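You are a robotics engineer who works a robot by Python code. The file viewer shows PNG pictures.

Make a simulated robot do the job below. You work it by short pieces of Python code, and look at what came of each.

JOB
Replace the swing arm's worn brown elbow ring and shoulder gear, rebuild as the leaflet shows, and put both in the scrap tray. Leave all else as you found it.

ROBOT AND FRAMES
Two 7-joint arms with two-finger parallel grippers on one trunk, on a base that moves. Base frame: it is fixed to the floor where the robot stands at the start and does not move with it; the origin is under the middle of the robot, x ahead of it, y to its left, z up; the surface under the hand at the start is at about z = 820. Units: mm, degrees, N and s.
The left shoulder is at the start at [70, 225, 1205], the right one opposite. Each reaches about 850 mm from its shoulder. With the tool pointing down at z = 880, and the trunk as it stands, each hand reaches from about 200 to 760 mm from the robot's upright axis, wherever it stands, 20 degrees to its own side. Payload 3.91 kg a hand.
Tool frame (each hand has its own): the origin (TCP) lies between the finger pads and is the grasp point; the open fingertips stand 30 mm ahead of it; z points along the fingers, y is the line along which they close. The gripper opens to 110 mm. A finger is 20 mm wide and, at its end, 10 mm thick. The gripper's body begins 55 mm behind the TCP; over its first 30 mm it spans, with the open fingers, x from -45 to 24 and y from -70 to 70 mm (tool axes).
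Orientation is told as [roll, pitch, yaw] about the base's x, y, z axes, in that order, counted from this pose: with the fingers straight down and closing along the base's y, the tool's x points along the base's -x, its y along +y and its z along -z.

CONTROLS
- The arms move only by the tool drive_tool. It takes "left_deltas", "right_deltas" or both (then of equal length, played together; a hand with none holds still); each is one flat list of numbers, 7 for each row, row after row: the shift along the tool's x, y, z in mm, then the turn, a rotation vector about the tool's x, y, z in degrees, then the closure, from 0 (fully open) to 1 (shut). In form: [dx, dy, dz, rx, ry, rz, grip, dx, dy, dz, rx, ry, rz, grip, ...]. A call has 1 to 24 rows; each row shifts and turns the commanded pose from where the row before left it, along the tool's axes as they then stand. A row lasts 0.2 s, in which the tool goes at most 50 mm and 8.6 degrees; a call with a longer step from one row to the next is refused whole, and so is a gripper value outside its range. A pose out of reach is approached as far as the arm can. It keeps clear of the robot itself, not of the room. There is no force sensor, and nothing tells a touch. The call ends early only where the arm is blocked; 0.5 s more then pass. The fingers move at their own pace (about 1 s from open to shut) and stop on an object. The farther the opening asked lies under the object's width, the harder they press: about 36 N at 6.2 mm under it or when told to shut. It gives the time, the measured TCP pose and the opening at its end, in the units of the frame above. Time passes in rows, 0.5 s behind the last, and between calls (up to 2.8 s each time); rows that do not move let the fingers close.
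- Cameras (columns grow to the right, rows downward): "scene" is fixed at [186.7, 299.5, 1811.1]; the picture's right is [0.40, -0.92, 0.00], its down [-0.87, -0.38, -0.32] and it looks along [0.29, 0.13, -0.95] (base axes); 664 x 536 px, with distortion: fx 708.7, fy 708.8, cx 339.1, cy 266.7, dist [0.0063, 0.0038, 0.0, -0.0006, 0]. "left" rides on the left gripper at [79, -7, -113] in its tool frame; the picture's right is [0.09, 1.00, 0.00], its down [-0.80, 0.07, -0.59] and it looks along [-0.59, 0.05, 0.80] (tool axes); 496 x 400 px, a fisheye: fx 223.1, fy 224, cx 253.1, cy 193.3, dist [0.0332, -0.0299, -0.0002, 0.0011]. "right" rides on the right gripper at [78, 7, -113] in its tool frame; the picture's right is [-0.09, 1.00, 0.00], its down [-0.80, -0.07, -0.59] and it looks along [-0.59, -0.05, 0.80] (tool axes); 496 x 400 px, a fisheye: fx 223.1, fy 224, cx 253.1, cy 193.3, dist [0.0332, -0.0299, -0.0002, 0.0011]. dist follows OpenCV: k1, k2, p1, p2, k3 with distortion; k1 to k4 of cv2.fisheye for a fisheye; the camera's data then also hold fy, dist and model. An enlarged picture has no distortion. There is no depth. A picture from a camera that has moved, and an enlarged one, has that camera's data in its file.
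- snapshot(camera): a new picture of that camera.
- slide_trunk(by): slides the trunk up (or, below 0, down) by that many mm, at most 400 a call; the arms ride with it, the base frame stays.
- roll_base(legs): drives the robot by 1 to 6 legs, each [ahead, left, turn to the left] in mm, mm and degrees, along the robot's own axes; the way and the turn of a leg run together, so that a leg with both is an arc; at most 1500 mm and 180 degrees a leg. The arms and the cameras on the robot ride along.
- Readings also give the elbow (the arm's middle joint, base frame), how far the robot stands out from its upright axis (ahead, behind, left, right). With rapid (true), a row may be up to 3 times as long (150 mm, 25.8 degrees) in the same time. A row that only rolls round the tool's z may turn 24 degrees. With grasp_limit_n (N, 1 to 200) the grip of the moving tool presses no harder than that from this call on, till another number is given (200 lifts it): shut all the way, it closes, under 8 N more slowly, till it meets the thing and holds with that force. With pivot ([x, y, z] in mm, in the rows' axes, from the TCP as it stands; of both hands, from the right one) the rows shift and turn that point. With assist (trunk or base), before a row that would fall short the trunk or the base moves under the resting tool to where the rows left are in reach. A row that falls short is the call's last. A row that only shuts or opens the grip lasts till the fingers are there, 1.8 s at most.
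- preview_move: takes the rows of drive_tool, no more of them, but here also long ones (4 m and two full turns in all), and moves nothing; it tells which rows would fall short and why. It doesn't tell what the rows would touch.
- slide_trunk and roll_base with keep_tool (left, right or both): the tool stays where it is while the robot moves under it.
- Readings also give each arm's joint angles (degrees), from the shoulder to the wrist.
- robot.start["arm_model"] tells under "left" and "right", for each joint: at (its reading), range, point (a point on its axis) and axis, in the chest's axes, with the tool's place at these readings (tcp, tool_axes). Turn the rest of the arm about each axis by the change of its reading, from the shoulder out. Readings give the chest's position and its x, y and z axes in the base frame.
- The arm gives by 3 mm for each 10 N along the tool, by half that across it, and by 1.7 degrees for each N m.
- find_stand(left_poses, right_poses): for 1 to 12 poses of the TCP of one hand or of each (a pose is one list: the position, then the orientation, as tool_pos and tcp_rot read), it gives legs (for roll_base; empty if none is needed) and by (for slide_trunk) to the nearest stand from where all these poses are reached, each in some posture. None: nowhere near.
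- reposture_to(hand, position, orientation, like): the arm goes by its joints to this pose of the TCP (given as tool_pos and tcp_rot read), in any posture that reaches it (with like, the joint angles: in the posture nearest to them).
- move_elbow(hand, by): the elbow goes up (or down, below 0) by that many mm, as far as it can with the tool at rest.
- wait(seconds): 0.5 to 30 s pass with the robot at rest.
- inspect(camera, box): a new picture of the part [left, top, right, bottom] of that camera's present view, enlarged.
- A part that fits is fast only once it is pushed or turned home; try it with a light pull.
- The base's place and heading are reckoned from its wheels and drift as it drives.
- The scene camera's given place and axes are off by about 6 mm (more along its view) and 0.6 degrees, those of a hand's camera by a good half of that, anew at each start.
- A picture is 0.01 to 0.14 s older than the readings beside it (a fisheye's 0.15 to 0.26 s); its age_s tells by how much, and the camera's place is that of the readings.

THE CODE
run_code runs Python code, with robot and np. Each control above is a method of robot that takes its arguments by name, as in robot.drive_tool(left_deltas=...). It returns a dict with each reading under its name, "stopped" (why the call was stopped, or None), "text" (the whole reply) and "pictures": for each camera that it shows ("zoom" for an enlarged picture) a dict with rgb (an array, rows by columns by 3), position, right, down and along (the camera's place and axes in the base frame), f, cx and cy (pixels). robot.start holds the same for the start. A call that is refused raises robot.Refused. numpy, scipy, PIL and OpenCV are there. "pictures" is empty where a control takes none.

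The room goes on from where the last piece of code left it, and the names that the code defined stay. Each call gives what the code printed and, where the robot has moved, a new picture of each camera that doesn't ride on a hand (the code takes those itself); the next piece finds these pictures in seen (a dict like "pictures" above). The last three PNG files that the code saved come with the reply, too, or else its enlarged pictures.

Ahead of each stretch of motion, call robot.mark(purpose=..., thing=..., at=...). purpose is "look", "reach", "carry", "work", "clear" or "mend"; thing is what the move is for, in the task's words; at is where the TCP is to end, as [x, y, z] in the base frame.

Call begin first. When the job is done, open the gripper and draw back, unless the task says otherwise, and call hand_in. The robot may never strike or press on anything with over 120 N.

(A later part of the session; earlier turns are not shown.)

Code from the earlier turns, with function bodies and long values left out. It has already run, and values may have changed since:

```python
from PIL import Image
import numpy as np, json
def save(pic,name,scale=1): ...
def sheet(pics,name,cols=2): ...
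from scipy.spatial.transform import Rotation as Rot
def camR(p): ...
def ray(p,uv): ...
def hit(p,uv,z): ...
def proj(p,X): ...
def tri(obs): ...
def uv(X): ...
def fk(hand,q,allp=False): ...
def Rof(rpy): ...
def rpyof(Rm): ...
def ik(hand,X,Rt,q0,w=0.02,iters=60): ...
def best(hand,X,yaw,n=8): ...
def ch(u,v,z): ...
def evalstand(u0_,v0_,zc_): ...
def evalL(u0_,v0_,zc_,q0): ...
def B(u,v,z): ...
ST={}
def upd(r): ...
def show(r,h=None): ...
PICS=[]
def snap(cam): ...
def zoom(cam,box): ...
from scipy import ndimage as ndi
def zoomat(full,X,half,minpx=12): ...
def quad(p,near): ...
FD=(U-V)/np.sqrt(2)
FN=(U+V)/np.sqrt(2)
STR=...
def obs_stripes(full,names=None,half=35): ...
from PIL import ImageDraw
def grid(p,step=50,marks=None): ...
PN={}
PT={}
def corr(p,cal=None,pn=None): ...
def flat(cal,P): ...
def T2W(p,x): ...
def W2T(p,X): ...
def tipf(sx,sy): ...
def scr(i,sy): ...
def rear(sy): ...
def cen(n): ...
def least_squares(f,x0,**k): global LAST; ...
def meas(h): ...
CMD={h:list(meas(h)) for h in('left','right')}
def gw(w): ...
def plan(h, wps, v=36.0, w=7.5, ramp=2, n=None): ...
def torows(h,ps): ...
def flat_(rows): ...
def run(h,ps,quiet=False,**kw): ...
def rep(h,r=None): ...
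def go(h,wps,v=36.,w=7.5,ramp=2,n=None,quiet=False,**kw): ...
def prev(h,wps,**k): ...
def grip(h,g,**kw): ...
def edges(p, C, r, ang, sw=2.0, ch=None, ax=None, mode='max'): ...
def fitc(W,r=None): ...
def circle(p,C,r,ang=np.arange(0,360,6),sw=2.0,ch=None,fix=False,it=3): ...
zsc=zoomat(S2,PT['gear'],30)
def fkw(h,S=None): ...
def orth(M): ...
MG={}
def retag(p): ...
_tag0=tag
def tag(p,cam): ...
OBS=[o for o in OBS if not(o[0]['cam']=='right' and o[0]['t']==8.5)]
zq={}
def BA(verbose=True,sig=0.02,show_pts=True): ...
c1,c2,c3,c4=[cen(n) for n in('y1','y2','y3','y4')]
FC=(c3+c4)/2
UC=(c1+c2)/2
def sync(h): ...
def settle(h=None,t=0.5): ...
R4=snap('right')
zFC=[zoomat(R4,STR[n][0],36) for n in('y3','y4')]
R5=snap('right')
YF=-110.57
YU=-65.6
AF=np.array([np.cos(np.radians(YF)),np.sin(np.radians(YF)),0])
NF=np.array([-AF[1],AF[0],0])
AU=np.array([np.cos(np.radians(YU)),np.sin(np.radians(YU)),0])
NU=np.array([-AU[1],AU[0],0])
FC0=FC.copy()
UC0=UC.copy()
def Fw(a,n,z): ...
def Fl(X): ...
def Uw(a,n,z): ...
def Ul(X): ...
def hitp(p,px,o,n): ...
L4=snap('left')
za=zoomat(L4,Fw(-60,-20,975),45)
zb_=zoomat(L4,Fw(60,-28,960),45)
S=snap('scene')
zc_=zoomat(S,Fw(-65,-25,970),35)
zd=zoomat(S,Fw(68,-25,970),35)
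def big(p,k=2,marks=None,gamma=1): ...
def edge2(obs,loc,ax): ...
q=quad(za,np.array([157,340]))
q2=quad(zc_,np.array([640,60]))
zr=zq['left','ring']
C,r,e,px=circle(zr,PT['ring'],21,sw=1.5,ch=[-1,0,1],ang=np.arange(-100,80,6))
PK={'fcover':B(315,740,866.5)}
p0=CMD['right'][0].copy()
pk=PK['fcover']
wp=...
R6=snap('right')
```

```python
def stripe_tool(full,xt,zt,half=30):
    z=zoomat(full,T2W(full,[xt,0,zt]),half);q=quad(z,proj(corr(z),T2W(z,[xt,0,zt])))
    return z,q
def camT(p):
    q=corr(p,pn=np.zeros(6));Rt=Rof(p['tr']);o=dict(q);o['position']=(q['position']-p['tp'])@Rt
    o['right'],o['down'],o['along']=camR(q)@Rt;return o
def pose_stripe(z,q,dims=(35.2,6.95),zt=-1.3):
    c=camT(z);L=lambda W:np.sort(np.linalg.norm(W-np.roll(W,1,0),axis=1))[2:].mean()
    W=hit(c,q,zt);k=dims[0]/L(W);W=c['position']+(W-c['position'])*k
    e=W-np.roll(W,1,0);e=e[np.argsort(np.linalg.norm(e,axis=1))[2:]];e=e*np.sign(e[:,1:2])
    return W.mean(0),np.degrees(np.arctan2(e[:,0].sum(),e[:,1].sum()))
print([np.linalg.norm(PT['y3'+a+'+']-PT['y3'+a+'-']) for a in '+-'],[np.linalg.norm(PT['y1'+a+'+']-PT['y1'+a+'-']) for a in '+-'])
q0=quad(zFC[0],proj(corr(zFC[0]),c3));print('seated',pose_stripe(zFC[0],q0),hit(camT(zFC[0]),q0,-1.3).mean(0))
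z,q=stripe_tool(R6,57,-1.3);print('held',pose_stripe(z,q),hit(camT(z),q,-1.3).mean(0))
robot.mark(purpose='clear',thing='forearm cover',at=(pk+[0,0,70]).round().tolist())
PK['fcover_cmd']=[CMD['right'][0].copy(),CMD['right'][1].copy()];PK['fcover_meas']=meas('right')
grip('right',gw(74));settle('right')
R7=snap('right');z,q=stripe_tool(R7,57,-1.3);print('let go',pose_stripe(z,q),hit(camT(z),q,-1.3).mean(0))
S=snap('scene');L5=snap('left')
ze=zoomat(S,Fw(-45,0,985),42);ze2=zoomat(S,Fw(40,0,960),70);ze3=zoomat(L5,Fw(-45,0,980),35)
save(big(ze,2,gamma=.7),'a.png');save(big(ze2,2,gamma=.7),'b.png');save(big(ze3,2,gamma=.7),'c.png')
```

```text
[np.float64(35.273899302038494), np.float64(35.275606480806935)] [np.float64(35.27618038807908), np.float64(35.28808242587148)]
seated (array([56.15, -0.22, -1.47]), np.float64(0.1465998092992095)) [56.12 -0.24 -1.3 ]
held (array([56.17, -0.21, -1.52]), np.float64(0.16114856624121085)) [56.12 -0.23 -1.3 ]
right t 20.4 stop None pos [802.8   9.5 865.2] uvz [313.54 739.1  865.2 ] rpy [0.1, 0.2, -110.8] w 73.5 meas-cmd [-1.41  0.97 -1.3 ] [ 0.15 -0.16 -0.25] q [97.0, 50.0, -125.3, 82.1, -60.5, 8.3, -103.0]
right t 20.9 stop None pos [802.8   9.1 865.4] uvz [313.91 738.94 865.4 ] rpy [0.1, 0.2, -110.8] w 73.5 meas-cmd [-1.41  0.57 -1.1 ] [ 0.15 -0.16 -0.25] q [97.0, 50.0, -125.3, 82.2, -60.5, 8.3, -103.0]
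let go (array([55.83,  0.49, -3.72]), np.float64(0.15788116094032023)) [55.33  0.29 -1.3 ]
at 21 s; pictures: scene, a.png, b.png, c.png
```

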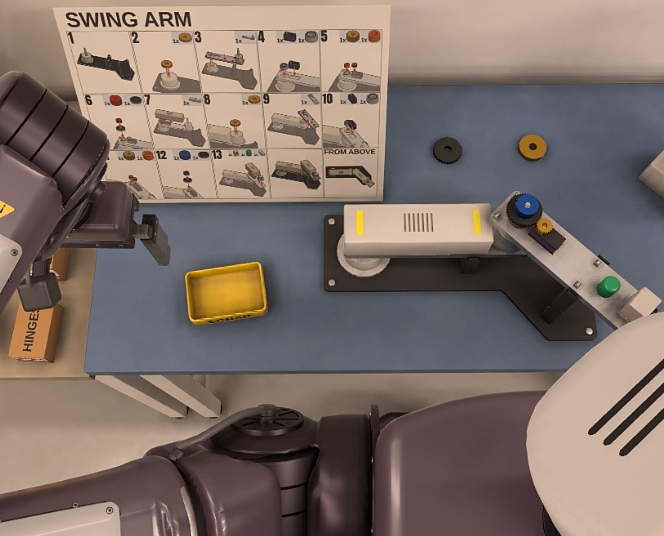

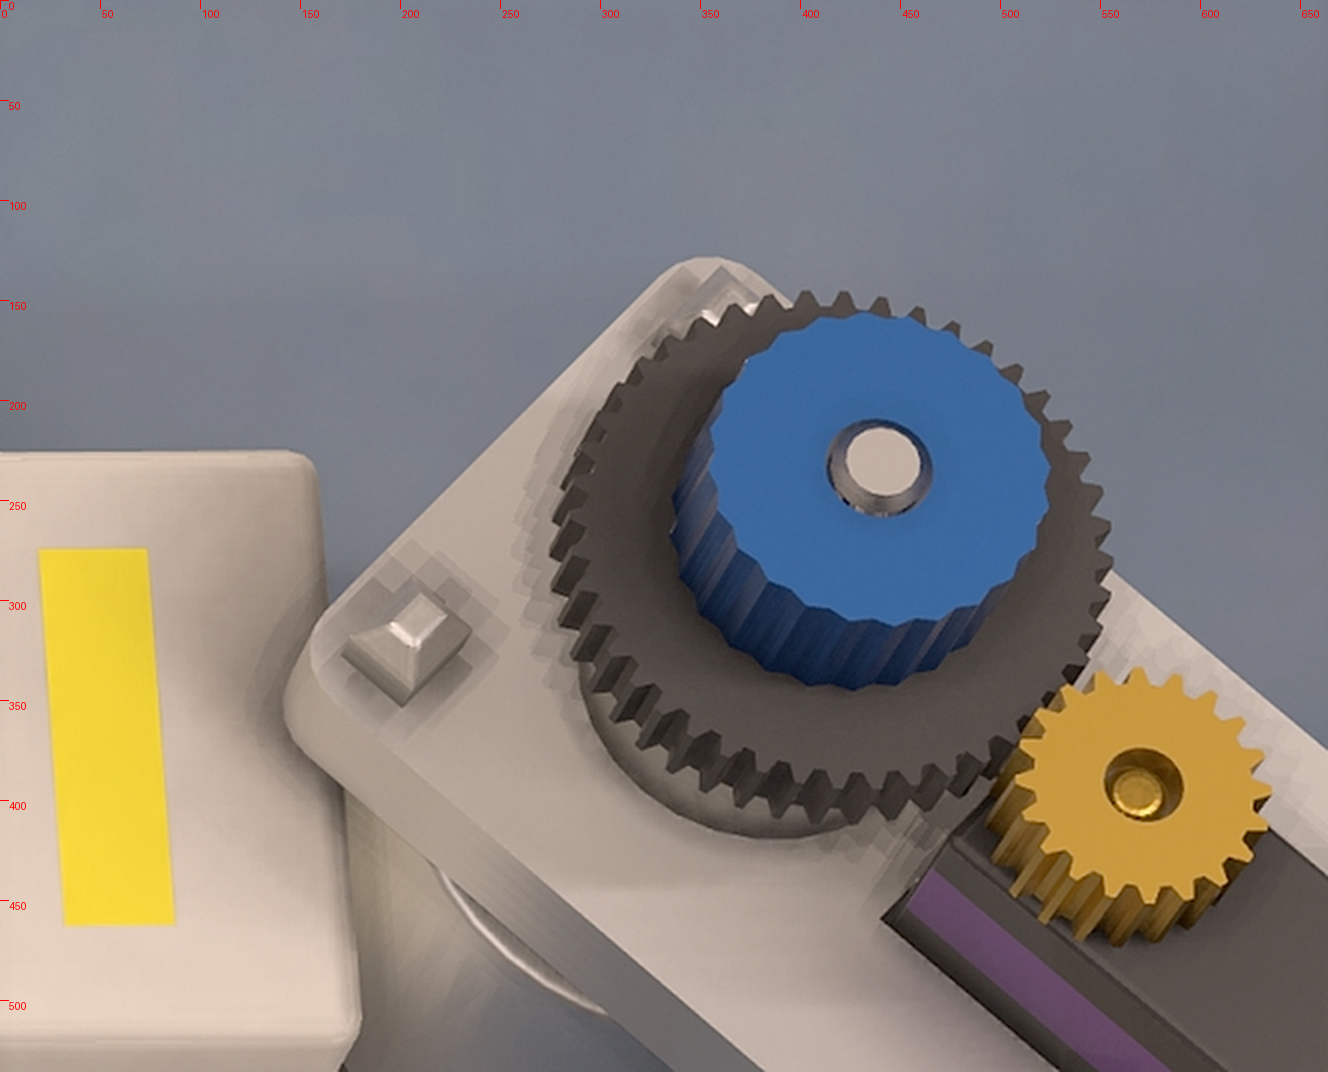

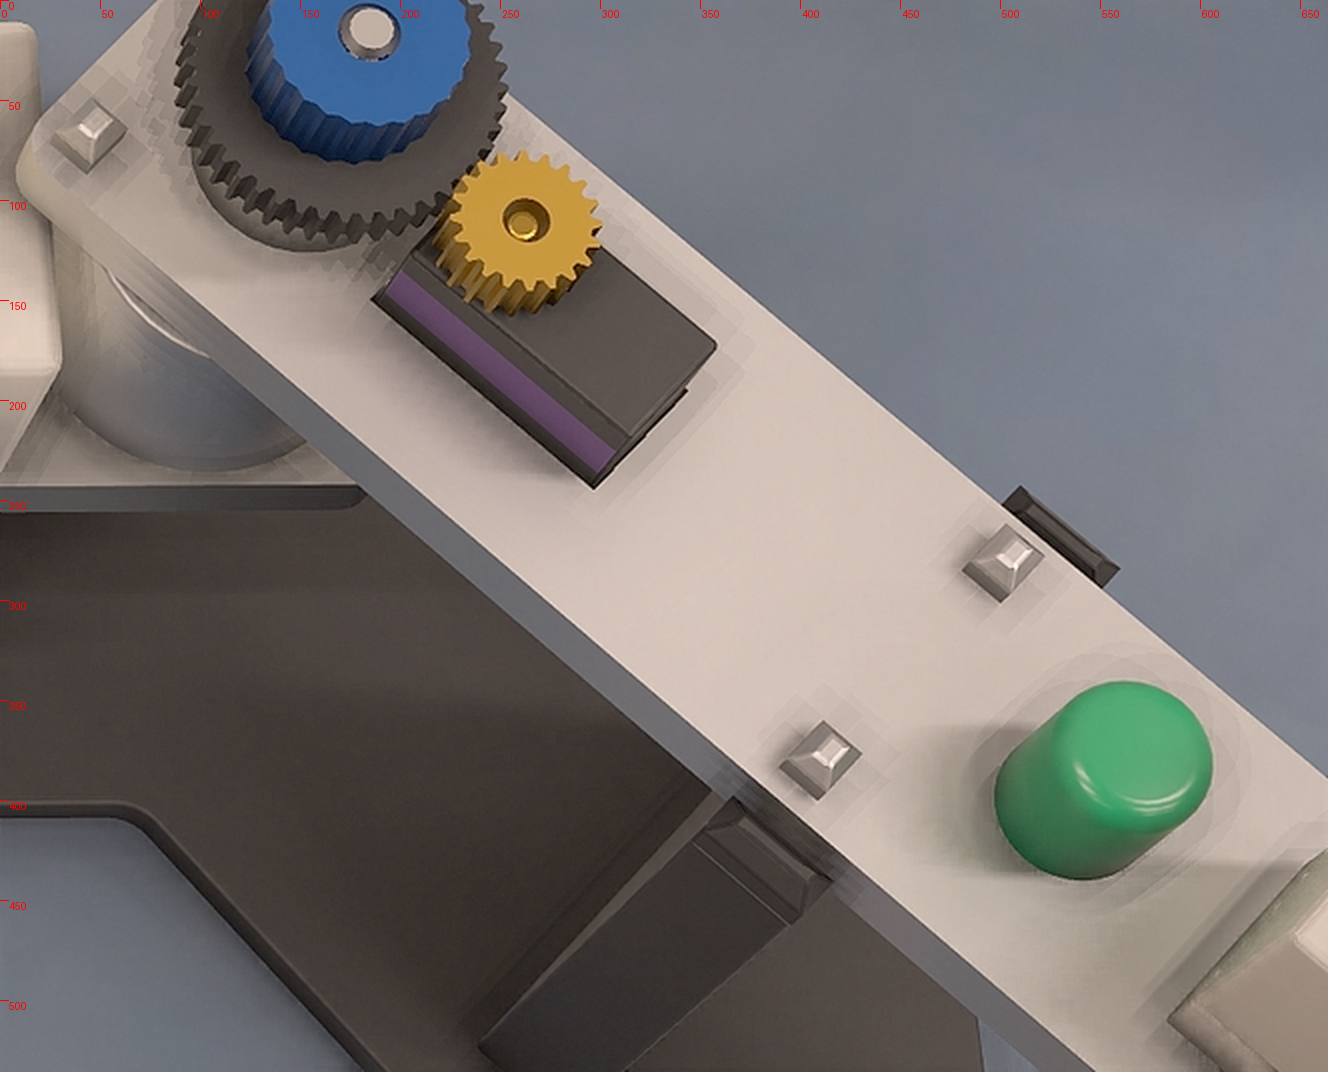

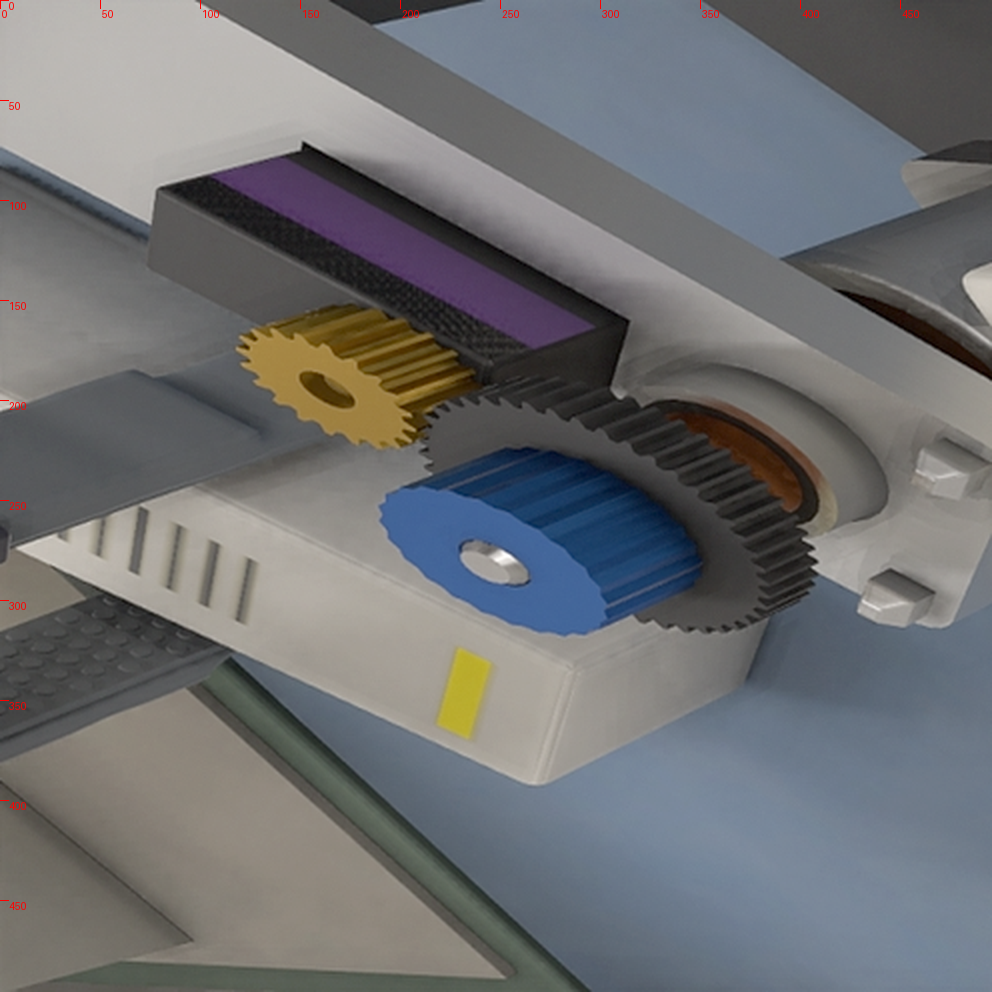

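```python
def tri2(obs): return tri([(corr(p),px) for p,px in obs])
X,e=tri2([(ze,(441.5,230.5)),(ze3,(243,282))]);print('shaft top',X,Fl(X),e);EL=X.copy()
X,e=tri2([(ze,(440,233.5)),(ze3,(247,281.5))]);print('nut top',X,Fl(X),e);NT=X.copy()
X,e=tri2([(ze,(571.5,392))  ,(ze3,(163.5,194))]);print('pinion top',X,Fl(X),e)
C,r,e,px=circle(ze,NT,13.5,sw=1.5,ch=None,ang=np.arange(-120,60,3));print('nut',Fl(C),r,e)
C,r,e,px=circle(ze,NT,4.2,sw=.6,ch=[-1,0,0],ang=np.arange(0,360,6));print('nut hole',Fl(C),r,e)
C,r,e,px=circle(ze,EL,3,sw=.6,ch=[-1,0,0],ang=np.arange(0,360,6));print('shaft top',Fl(C),r,e)
def zof(p,px,C,r):
    # height at which a pixel's ray crosses the upright cylinder (C,r): near and far crossing
    q=corr(p);o=q['position'];d=ray(q,px)[0];a=d[:2]@d[:2];b=(o[:2]-C[:2])@d[:2];c=(o[:2]-C[:2])@(o[:2]-C[:2])-r*r
    D=b*b-a*c
    return None if D<0 else [round(float(o[2]+d[2]*(-b+s*np.sqrt(D))/a),2) for s in(-1,1)]
print('nut bottom',zof(ze3,(310,238),EL,13.7),zof(ze,(405,341),EL,13.7))
print('gear top',zof(ze3,(330,221),EL,22.5),zof(ze,(345,366),EL,22.5),'gear bot',zof(ze3,(356,208),EL,22.7),zof(ze,(335,384),EL,22.7))
for rr in(15,16,17):print('bearing',rr,zof(ze3,(400,210),EL,rr),zof(ze3,(415,202),EL,rr),zof(ze,(340,402),EL,rr))
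C,r,e,px=circle(zsc,PT['gear'],6.3,sw=1,ch=None,ang=np.arange(0,360,6));print('gear hole',uv(C),r,e)
W=hit(corr(zsc),[(498,99),(392,113)],PT['gear'][2]);print(np.linalg.norm(W-C,axis=1))
for pt in[(206.5,312),(360,152)]: print('peg',Fl(hit(corr(ze),pt,962)))
for pt in[(507,278),(414,377)]: print('peg',Fl(hit(corr(ze2),pt,962)))
for pt in[(297,243),(186,149),(510,243),(559,284),(416,440),(369,398),(542,402),(584,508)]: print(pt,Fl(hit(corr(ze2),pt,955.6)))
```

```text
shaft top [604.08 239.92 996.5 ] [-44.32   1.48 996.5 ] [0.41 0.41]
nut top [604.13 240.   995.62] [-44.42   1.49 995.62] [0.62 0.62]
pinion top [592.88 209.6  981.99] [-12.     1.64 981.99] [0.52 0.52]
nut [-44.02   0.93 995.62] 13.752656641083561 0.14428683974307166
nut hole [-43.92   0.65 995.62] 3.812204578250368 0.16500303990816745
shaft top [-44.05   1.18 996.5 ] 2.9919586960280986 0.014888793711730575
nut bottom [981.57, 965.86] [980.4, 928.55]
gear top [978.69, 952.15] [980.83, 888.17] gear bot [970.28, 943.01] [973.5, 879.1]
bearing 15 [957.24, 937.88] [951.73, 932.13] [952.38, 889.58]
bearing 16 [957.89, 937.23] [952.4, 931.46] [954.48, 887.48]
bearing 17 [958.54, 936.58] [953.06, 930.8] [956.58, 885.38]
gear hole [-47.04 816.13 826.25] 6.368360498959403 0.018050439702110843
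[22.51 23.83]
peg [-66.38 -20.8  962.  ]
peg [-66.99  20.27 962.  ]
peg [ 67.88  19.77 962.  ]
peg [ 67.53 -21.23 962.  ]
(297, 243) [ 19.33 -10.24 955.6 ]
(186, 149) [-21.33 -10.26 955.6 ]
(510, 243) [ 62.19  31.93 955.6 ]
(559, 284) [ 79.6   31.87 955.6 ]
(416, 440) [ 79.56 -32.25 955.6 ]
(369, 398) [ 62.64 -31.85 955.6 ]
(542, 402) [ 97.6    0.94 955.6 ]
(584, 508) [124.61 -15.18 955.6 ]
at 21 s; pictures: none, as the robot has not moved
```

```python
EL=Fw(-44.1,0.7,996.8)
sync('right');p0=CMD['right'][0].copy()
robot.mark(purpose='reach',thing='blue elbow nut',at=[round(EL[0]),round(EL[1]),1014])
def XY(P,z): return np.array([P[0],P[1],z],float)
wp=[dict(p=XY(p0,960),r=45,yaw=YF,v=28),dict(p=XY(EL,1075)+0.15*(XY(p0,0)-XY(EL,0)),r=60,g=gw(46)),dict(p=XY(EL,1045),r=14),dict(p=XY(EL,1014),v=14)]
prev('right',wp)
go('right',wp);settle('right')
R8=snap('right');z=zoomat(R8,EL,24)
C,r,e,px=circle(z,EL,3,sw=1.2,ch=[-1,0,0]);print('shaft',C,Fl(C),r,e,'tool',W2T(z,C))
print(tri2([(ze,proj(corr(ze),Fw(-44.05,1.18,996.5))),(z,proj(corr(z),C))]))
sheet([big(z,2,marks=px),big(R8,2)],'a.png')
```

```text
17 rows: every row is in reach
right t 25.2 stop None pos [ 604.9  237.7 1016.1] uvz [  25.1   649.44 1016.1 ] rpy [-0.3, -0.1, -110.5] w 45.8 meas-cmd [ 1.62 -2.28  2.1 ] [0.01 0.32 0.07] q [116.1, 22.7, -114.4, 110.5, -68.5, 17.8, -50.2]
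right t 25.7 stop None pos [ 604.9  237.6 1016.2] uvz [  25.19  649.4  1016.2 ] rpy [-0.3, -0.1, -110.5] w 45.8 meas-cmd [ 1.62 -2.38  2.2 ] [0.01 0.32 0.07] q [116.1, 22.7, -114.4, 110.5, -68.5, 17.8, -50.2]
shaft [601.83 240.27 996.8 ] [-43.86  -0.76 996.8 ] 3.779800624910745 0.07266943805506165 tool [ 0.17 -2.49 21.33]
(array([602.47, 240.42, 998.2 ]), array([0.6, 0.6]))
at 26 s; pictures: scene, a.png
```

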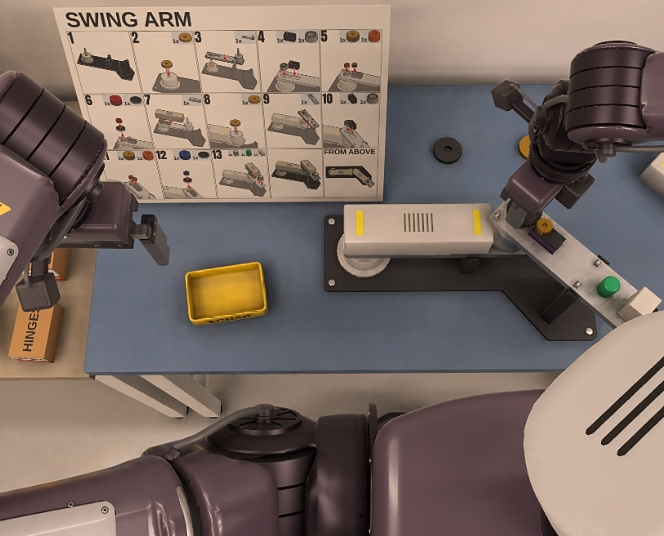

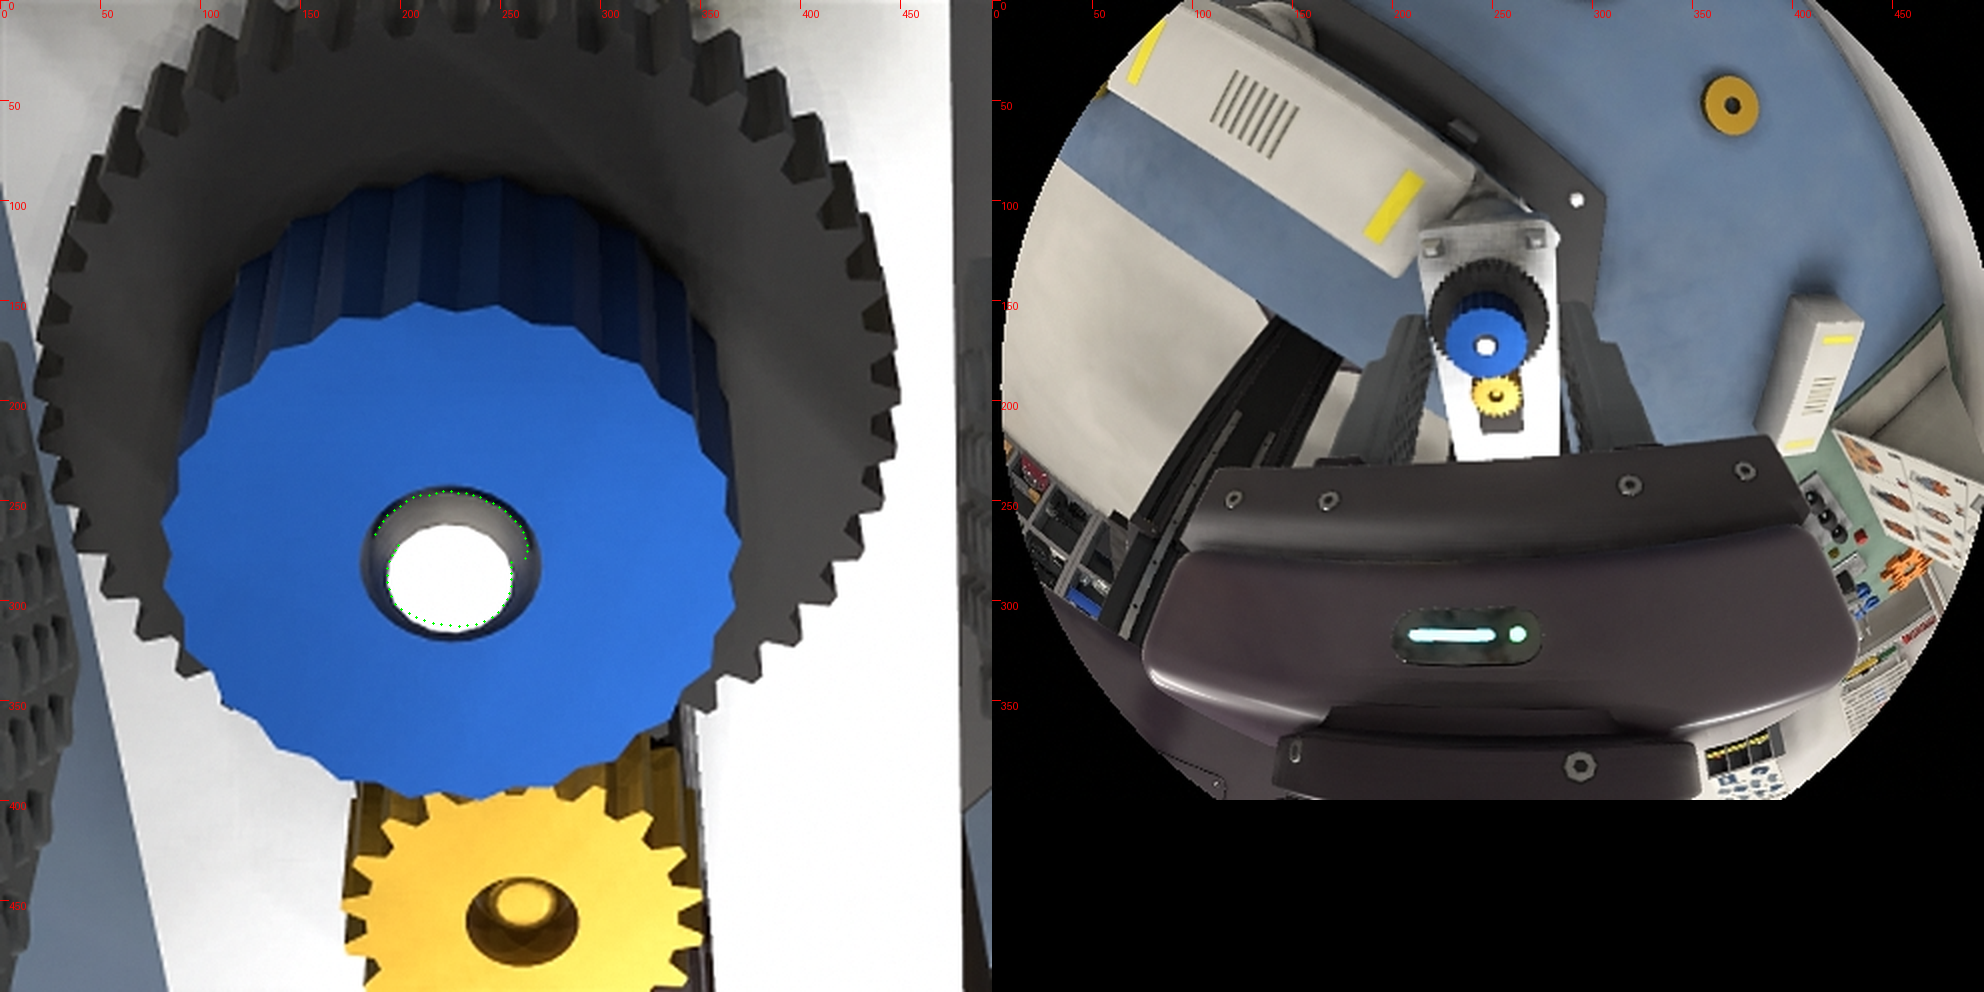

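```python
for p,rd in((R4,[587.7,200.1,1004.1,0.1,0.2,-110.8]),(R5,[587.2,199.5,1018.3,.1,.1,-110.8]),(R6,[803.8,8.2,867.2,.1,.3,-110.8]),(R7,[802.8,9.1,865.4,.1,.2,-110.8]),(R8,[604.9,237.6,1016.2,-.3,-.1,-110.5])):
    print(p['tp']-rd[:3],p['tr']-rd[3:])
print(fkw('right'))
def blob(p,mask,near):
    lab,n=ndi.label(mask);k=lab[int(near[1]),int(near[0])];m=ndi.binary_fill_holes(lab==k);return np.array(ndi.center_of_mass(m))[::-1],m
c,m=blob(z,z['rgb'].min(2)>235,(224,290));print(c,m.sum())
zn0=z;cT=camT(z)
for zt in(18,19.4,21): print(zt,hit(cT,c,zt))
zy=zoomat(R8,c2,25);q=quad(zy,proj(corr(zy),c2));W=hit(corr(zy),q,c2[2]);print(W.mean(0)-c2,np.linalg.norm(W-np.roll(W,1,0),axis=1))
zr=zoomat(R8,PT['ring'],28);C,r,e,px=circle(zr,PT['ring'],21,sw=3,ch=[-1,0,1]);print(C-PT['ring'],r,e)
```

```text
[ 0.04 -0.6   0.92] [-0.02 -0.14 -0.18]
[1.1  0.16 1.16] [-0.12 -0.05 -0.2 ]
[ 0.6  -0.53  1.47] [ 0.04 -0.13 -0.2 ]
[ 0.59 -0.56 -0.29] [-0.02 -0.2  -0.09]
[-0.7   1.67  1.92] [ 0.09 -0.1  -0.24]
(array([ 603.19,  236.1 , 1019.08]), array([  -0.27,    0.17, -110.57]))
[224.51 288.75] 2525
18 [ 1.13 -2.36 18.  ]
19.4 [ 0.28 -2.48 19.4 ]
21 [-0.68 -2.63 21.  ]
[-0.62  0.52  0.  ] [35.48  9.55 35.45  9.62]
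[-0.11  0.2   0.  ] 21.04245246381966 0.023735764103541612
at 26 s; pictures: 179_zoom.png, 180_zoom.png
```

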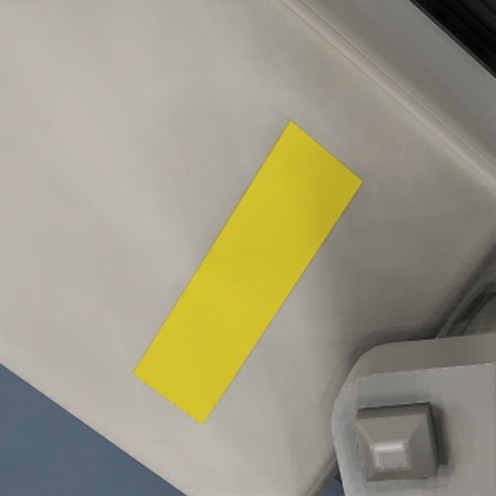

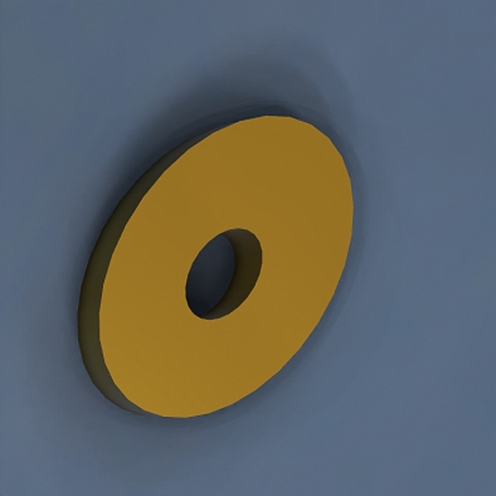

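```python
RD={('right',9.0):[587.2,198.6,1063.1,.3,-.1,-110.5],('left',9.0):[303.8,627.7,1160.1,-.1,.2,23.1],
('right',12.2):[587.7,200.1,1004.1,0.1,0.2,-110.8],('right',14.2):[587.2,199.5,1018.3,.1,.1,-110.8],('right',18.8):[803.8,8.2,867.2,.1,.3,-110.8],('right',20.9):[802.8,9.1,865.4,.1,.2,-110.8],('right',25.7):[604.9,237.6,1016.2,-.3,-.1,-110.5]}
for p in PICS:
    if p['cam']!='scene': p['raw']=(np.array(p['position'],float),orth(camR(p)))
MG2={}
def updMG():
    for h,nom in(('right',[78,7,-113]),('left',[79,-7,-113])):
        seen_={};
        for p in PICS:
            if p['cam']==h and (h,p['t']) in RD:
                rd=RD[h,p['t']];Rt=Rof(rd[3:]);seen_[tuple(np.round(rd[:3],0))]=((p['raw'][0]-rd[:3])@Rt,p['raw'][1]@Rt)
        v=list(seen_.values())
        MG2[h]=(np.mean([a for a,b in v]+[np.array(nom,float)]*4,0),orth(np.mean([b for a,b in v],0)))
def retag(p):
    h=p['cam']
    if h=='scene': return
    t,M=MG2[h];Rt=p['raw'][1].T@M;tp=p['raw'][0]-Rt@t
    if (h,p['t']) in RD:
        rd=RD[h,p['t']];Rt=orth(Rt+Rof(rd[3:]));tp=(tp+rd[:3])/2
    p['tp']=tp;p['tr']=rpyof(Rt);t,M=MG[h]
    p['position']=tp+Rt@t;p['right'],p['down'],p['along']=M@Rt.T
def tag(p,cam):
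    _tag0(p,cam)
    if cam!='scene':
        p['raw']=(np.array(p['position'],float),orth(camR(p)));RD[cam,p['t']]=list(ST[cam+'_tool_pos'])+list(ST[cam+'_tcp_rot']);retag(p)
    return p
def refit(**k):
    updMG()
    for p in PICS: retag(p)
    BA(**k)
    global c1,c2
    c1,c2=cen('y1'),cen('y2')
for n,c in zip(('y1','y2'),(c1,c2)): STR[n][0]=c
obs_stripes(R8,['y1','y2'],half=27)
OBS.append((zr,'ring',proj(corr(zr),C)))
OBS+=[(ze,'ELtop',proj(corr(ze),Fw(-44.05,1.18,996.5))),(zn0,'ELtop',np.array([224.5,288.75]))]
OBS+=[(zFC[0],'y3'+('+' if (w-c3)@FD>0 else '-')+('+' if (w-c3)@FN>0 else '-'),px) for w,px in zip(hit(corr(zFC[0]),q0,c3[2]),q0)]
refit();print(MG,MG2)
def pose(p):
    pn=PN.get((p['cam'],p['t']),np.zeros(6));return p['tp']+pn[:3],Rot.from_rotvec(np.radians(pn[3:])).as_matrix()@Rof(p['tr'])
def inT(p,X): o,Rt=pose(p);return (np.asarray(X)-o)@Rt
print(pose(R8)[0],rpyof(pose(R8)[1]),inT(R8,PT['ELtop']),Fl(PT['ELtop']))
```

```text
y1 'right'
y2 'right'
scene [-7.3  -0.31 -5.49 -0.21 -0.45 -0.3 ] +- [1.22 1.22 1.2  0.08 0.08 0.08]
left [-0.49  1.79 -3.68 -0.31 -0.11  0.18] +- [0.16 0.36 0.8  0.1  0.07 0.05]
right [ 1.74 -2.36  2.95  0.01 -0.28  0.29] +- [0.18 0.35 0.79 0.09 0.08 0.05]
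shape [  9.57   0.48   0.29  22.83  25.23  46.   -63.28] toolres [0.11 0.09 0.04 0.01 0.07 0.13 0.08 0.12 0.03 0.02 0.01 0.02 0.03 0.02 0.   0.06 0.08 0.09]
('scene', 0) pn None rms 0.03 worst [('y3+-', 0.07), ('y3--', 0.05), ('sFL', 0.05)]
('right', 3.6) pn [-2.32 -2.74  0.7   0.13 -0.2  -0.09] rms 0.05 worst [('gear', 0.13), ('y4-+', 0.08), ('y1++', 0.07)]
('left', 3.6) pn [-1.99 -2.12  1.83  0.14 -0.13  0.02] rms 0.07 worst [('leafR', 0.13), ('sFL', 0.11), ('y3++', 0.1)]
('right', 9.0) pn [-0.02 -0.04  0.14  0.08  0.06 -0.07] rms 0.05 worst [('y1-+', 0.11), ('sBL', 0.11), ('y1--', 0.07)]
('left', 9.0) pn [ 0.07 -0.02 -0.01 -0.01 -0.06  0.05] rms 0.1 worst [('sEnd', 0.21), ('sFL', 0.14), ('sBL', 0.14)]
('right', 25.7) pn [ 0.11 -0.17  0.08 -0.03 -0.03 -0.03] rms 0.03 worst [('ring', 0.04), ('ELtop', 0.0)]
('right', 12.2) pn [-0.09  0.3  -0.27 -0.01  0.01  0.04] rms 0.01 worst [('y3++', 0.02), ('y3+-', 0.01), ('y3--', 0.01)]
ELtop [ 22.19 648.34 998.66] [0.4  0.47 0.96]
gear [-47.1  816.09 826.4 ] [0.8  0.58 1.41]
leafL [-560.69  726.91  829.84] [0.9  1.1  1.72]
leafR [-158.93  732.12  830.02] [0.62 0.48 1.28]
ring [ 85.45 820.9  827.35] [0.82 0.68 1.44]
sBL [-226.79  693.53  828.88] [0.53 0.47 1.1 ]
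sEnd [141.95 527.03 828.88] [0.6  0.69 1.11]
sFL [-225.56  597.35  828.86] [0.49 0.44 1.1 ]
y1++ [-182.7   663.32  940.29] [0.39 0.39 0.96]
y2++ [-26.51 665.34 940.22] [0.37 0.44 0.97]
y3++ [  27.19  667.95 1005.42] [0.34 0.46 0.93]
y4++ [ 109.5   587.89 1005.45] [0.41 0.55 0.92]
{'right': (array([  77.9 ,    7.46, -113.08]), array([[-0.09,  1.  ,  0.  ],
       [-0.8 , -0.07, -0.59],
       [-0.59, -0.05,  0.8 ]])), 'left': (array([  78.62,   -6.84, -112.66]), array([[ 0.09,  1.  ,  0.  ],
       [-0.8 ,  0.07, -0.6 ],
       [-0.59,  0.05,  0.8 ]]))} {'right': (array([  78.11,    7.55, -113.48]), array([[-0.09,  1.  ,  0.  ],
       [-0.8 , -0.07, -0.59],
       [-0.59, -0.05,  0.8 ]])), 'left': (array([  78.92,   -6.97, -112.92]), array([[ 0.09,  1.  ,  0.  ],
       [-0.8 ,  0.07, -0.6 ],
       [-0.59,  0.05,  0.8 ]]))}
[ 604.72  238.22 1016.98] [  -0.21   -0.12 -110.57] [ 0.93 -2.39 18.32] [-43.85   0.21 998.66]
at 26 s; pictures: 181_zoom.png, 182_zoom.png
```

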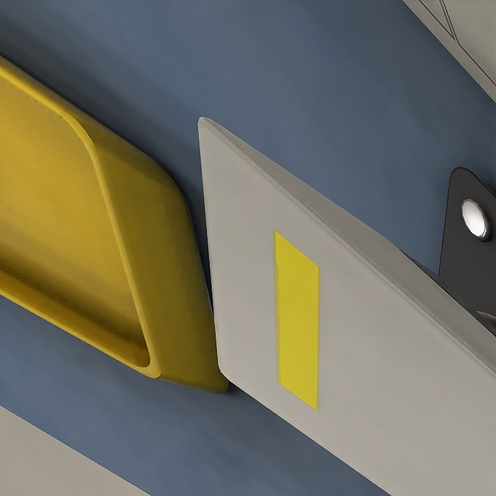

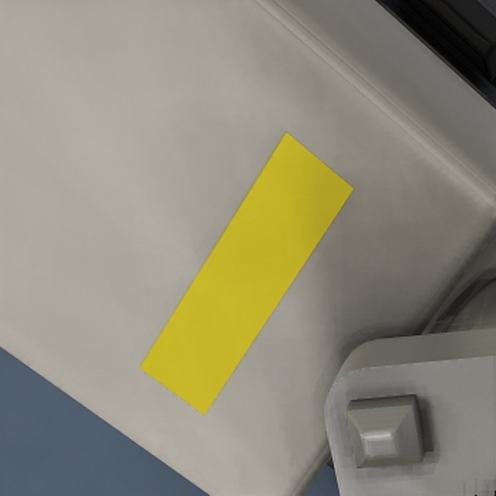

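```python
obs_stripes(R8,['y1','y2'],half=27)
L6=snap('left');obs_stripes(L6,['y1','y2'],half=32)
RD['left',20.9]=RD['left',25.7]
refit(show_pts=False)
print(pose(R8)[0],rpyof(pose(R8)[1]),inT(R8,PT['ELtop']),Fl(PT['ELtop']))
open('dummy.txt','w').write('');save(big(zn0,1),'a.png')
```

```text
right y1 [-190.8   641.8   940.17] [35.94  9.63 35.94  9.58]
right y2 [-31.71 645.05 940.18] [35.97  9.69 35.93  9.76]
left y1 [-191.28  644.08  940.17] [34.74  9.44 34.7   9.39]
left y2 [-37.13 646.62 940.18] [34.71  9.43 34.77  9.26]
scene [-7.2  -0.4  -5.4  -0.2  -0.46 -0.29] +- [1.2  1.21 1.12 0.08 0.08 0.07]
left [-0.52  1.91 -3.95 -0.28 -0.1   0.19] +- [0.14 0.35 0.75 0.09 0.06 0.05]
right [ 1.78 -2.27  2.69  0.03 -0.29  0.29] +- [0.17 0.34 0.75 0.09 0.07 0.05]
shape [  9.59   0.57   0.28  22.79  25.3   46.12 -63.41] toolres [0.1  0.1  0.02 0.02 0.06 0.15 0.1  0.11 0.03 0.02 0.02 0.02 0.03 0.02 0.01 0.05 0.06 0.07]
('scene', 0) pn None rms 0.04 worst [('ELtop', 0.1), ('y2++', 0.06), ('y3+-', 0.06)]
('right', 3.6) pn [-2.05 -2.71  0.64  0.16 -0.22 -0.09] rms 0.05 worst [('gear', 0.12), ('y4-+', 0.08), ('y1++', 0.07)]
('left', 3.6) pn [-1.74 -2.33  2.03  0.21 -0.14  0.04] rms 0.08 worst [('sFL', 0.13), ('leafR', 0.13), ('y3++', 0.11)]
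('right', 9.0) pn [-0.   -0.11  0.08  0.07  0.05 -0.07] rms 0.05 worst [('y1-+', 0.12), ('sBL', 0.11), ('y1--', 0.07)]
('left', 9.0) pn [ 0.27 -0.06  0.04  0.03 -0.1   0.05] rms 0.11 worst [('sEnd', 0.22), ('sFL', 0.17), ('sBL', 0.14)]
('right', 25.7) pn [ 0.14 -0.01  0.28 -0.02 -0.02 -0.06] rms 0.05 worst [('ring', 0.13), ('ELtop', 0.04), ('y2++', 0.04)]
('right', 12.2) pn [-0.06  0.25 -0.3  -0.01  0.01  0.04] rms 0.02 worst [('y3++', 0.02), ('y3+-', 0.02), ('y3--', 0.01)]
('left', 25.7) pn [-0.27 -0.01 -0.15 -0.01  0.08 -0.02] rms 0.07 worst [('y1--', 0.11), ('y1-+', 0.08), ('y2+-', 0.07)]
[ 604.74  238.39 1017.17] [  -0.23   -0.12 -110.6 ] [ 0.91 -2.36 18.28] [-43.99   0.19 998.9 ]
at 26 s; pictures: a.png
```

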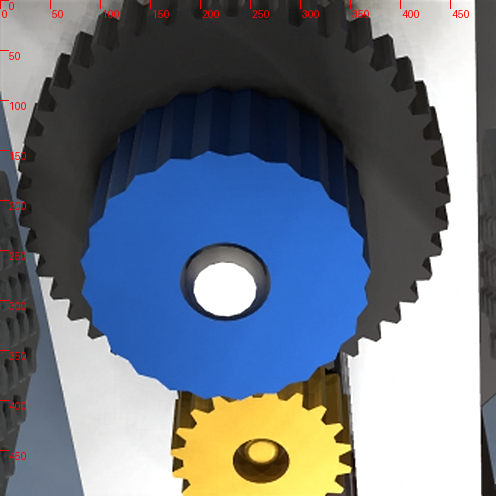

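```python
EL=PT['ELtop'].copy()
def setpose(h,p): CMD[h]=[a.copy() for a in pose(p)]
setpose('right',R8)
go('right',[dict(p=XY(EL,1016),yaw=YF,g=gw(36))],v=3,ramp=1)
grip('right',1.0);settle('right')
def nut_meas(full,zt=19,rad=24):
    z=zoomat(full,T2W(full,[0,0,zt]),rad);return z
R9=snap('right');zn1=nut_meas(R9);NUTcmd=[a.copy() for a in CMD['right']]
robot.mark(purpose='work',thing='pull off the blue nut',at=XY(EL,1022).round().tolist())
go('right',[dict(p=XY(EL,1022))],v=1.5,ramp=1);settle('right')
R10=snap('right');zn2=nut_meas(R10)
sheet([big(zn1,1.5),big(zn2,1.5)],'a.png')
```

```text
right t 26.7 stop None pos [ 601.3  239.9 1015.8] uvz [  21.64  647.03 1015.8 ] rpy [-0.3, -0.2, -110.5] w 35.8 meas-cmd [-1.47 -0.16 -0.2 ] [-0.08  0.35  0.07] q [115.8, 22.3, -114.3, 110.6, -68.4, 17.6, -49.7]
right t 27.5 stop None pos [ 601.3  239.5 1016.2] uvz [  22.    646.87 1016.2 ] rpy [0.1, 0.1, -110.5] w 26.6 meas-cmd [-1.47 -0.56  0.2 ] [ 0.06 -0.13  0.07] q [115.9, 22.3, -114.3, 110.9, -68.5, 17.1, -49.4]
right t 28.0 stop None pos [ 601.3  239.6 1016.2] uvz [  21.91  646.91 1016.2 ] rpy [0.1, 0.1, -110.5] w 26.6 meas-cmd [-1.47 -0.46  0.2 ] [ 0.06 -0.13  0.07] q [115.9, 22.3, -114.3, 110.9, -68.5, 17.2, -49.4]
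right t 29.7 stop None pos [ 601.8  240.  1017.5] uvz [  21.75  647.52 1017.5 ] rpy [0.2, -0.3, -110.6] w 26.6 meas-cmd [-0.97 -0.06 -4.5 ] [-0.35 -0.08 -0.03] q [116.1, 22.0, -114.1, 110.7, -68.9, 17.5, -49.4]
right t 30.3 stop None pos [ 602.   240.  1017.6] uvz [  21.83  647.71 1017.6 ] rpy [0.1, -0.2, -110.6] w 26.6 meas-cmd [-0.77 -0.06 -4.4 ] [-0.22 -0.02 -0.03] q [116.1, 22.2, -114.1, 110.8, -68.8, 17.5, -49.5]
at 30 s; pictures: scene, a.png
```

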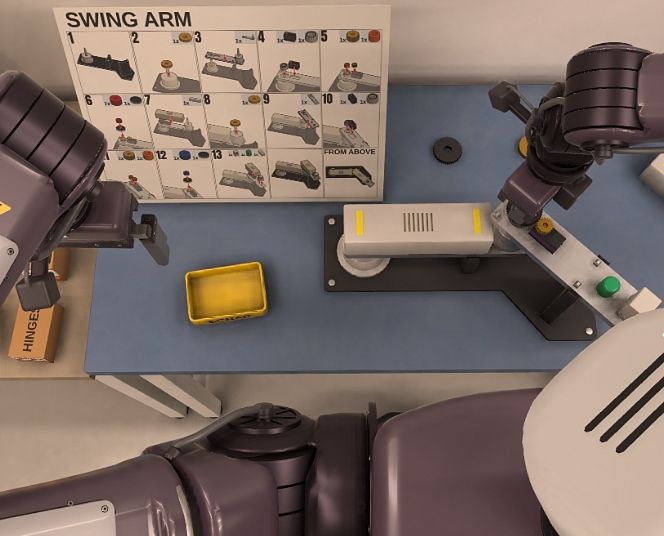

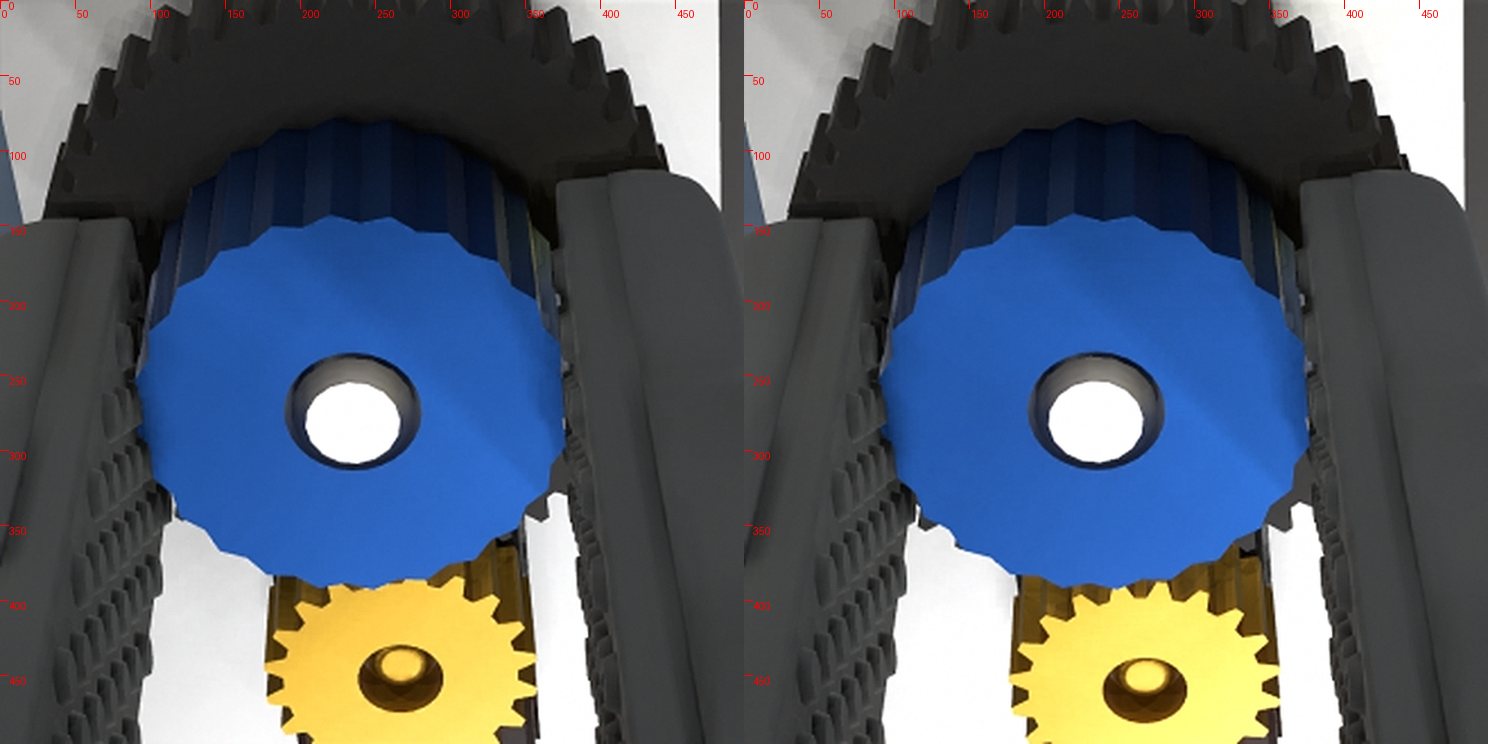

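```python
go('right',[dict(p=XY(EL,1016))],v=3,ramp=1);settle('right')
zs_=[zoom('scene',b) for b in ([72,38,102,62],[224,40,254,64],[103,112,143,144],[166,168,206,200],[100,92,155,110],[172,148,218,164])]
sheet(zs_,'a.png',3)
R11=snap('right');zn3=nut_meas(R11)
sheet([big(zn1,1.3),big(zn2,1.3),big(zn3,1.3)],'b.png',3)
```

```text
right t 31.1 stop None pos [ 601.4  240.4 1016.2] uvz [  21.22  647.32 1016.2 ] rpy [-0.1, 0.2, -110.4] w 26.6 meas-cmd [-1.37  0.34  0.2 ] [0.22 0.02 0.17] q [115.7, 22.3, -114.2, 110.6, -68.4, 17.2, -49.7]
right t 31.6 stop None pos [ 601.5  240.5 1016.2] uvz [  21.17  647.45 1016.2 ] rpy [-0.1, 0.2, -110.4] w 26.6 meas-cmd [-1.27  0.44  0.2 ] [0.22 0.02 0.17] q [115.7, 22.3, -114.2, 110.6, -68.5, 17.2, -49.7]
at 32 s; pictures: scene, a.png, b.png
```

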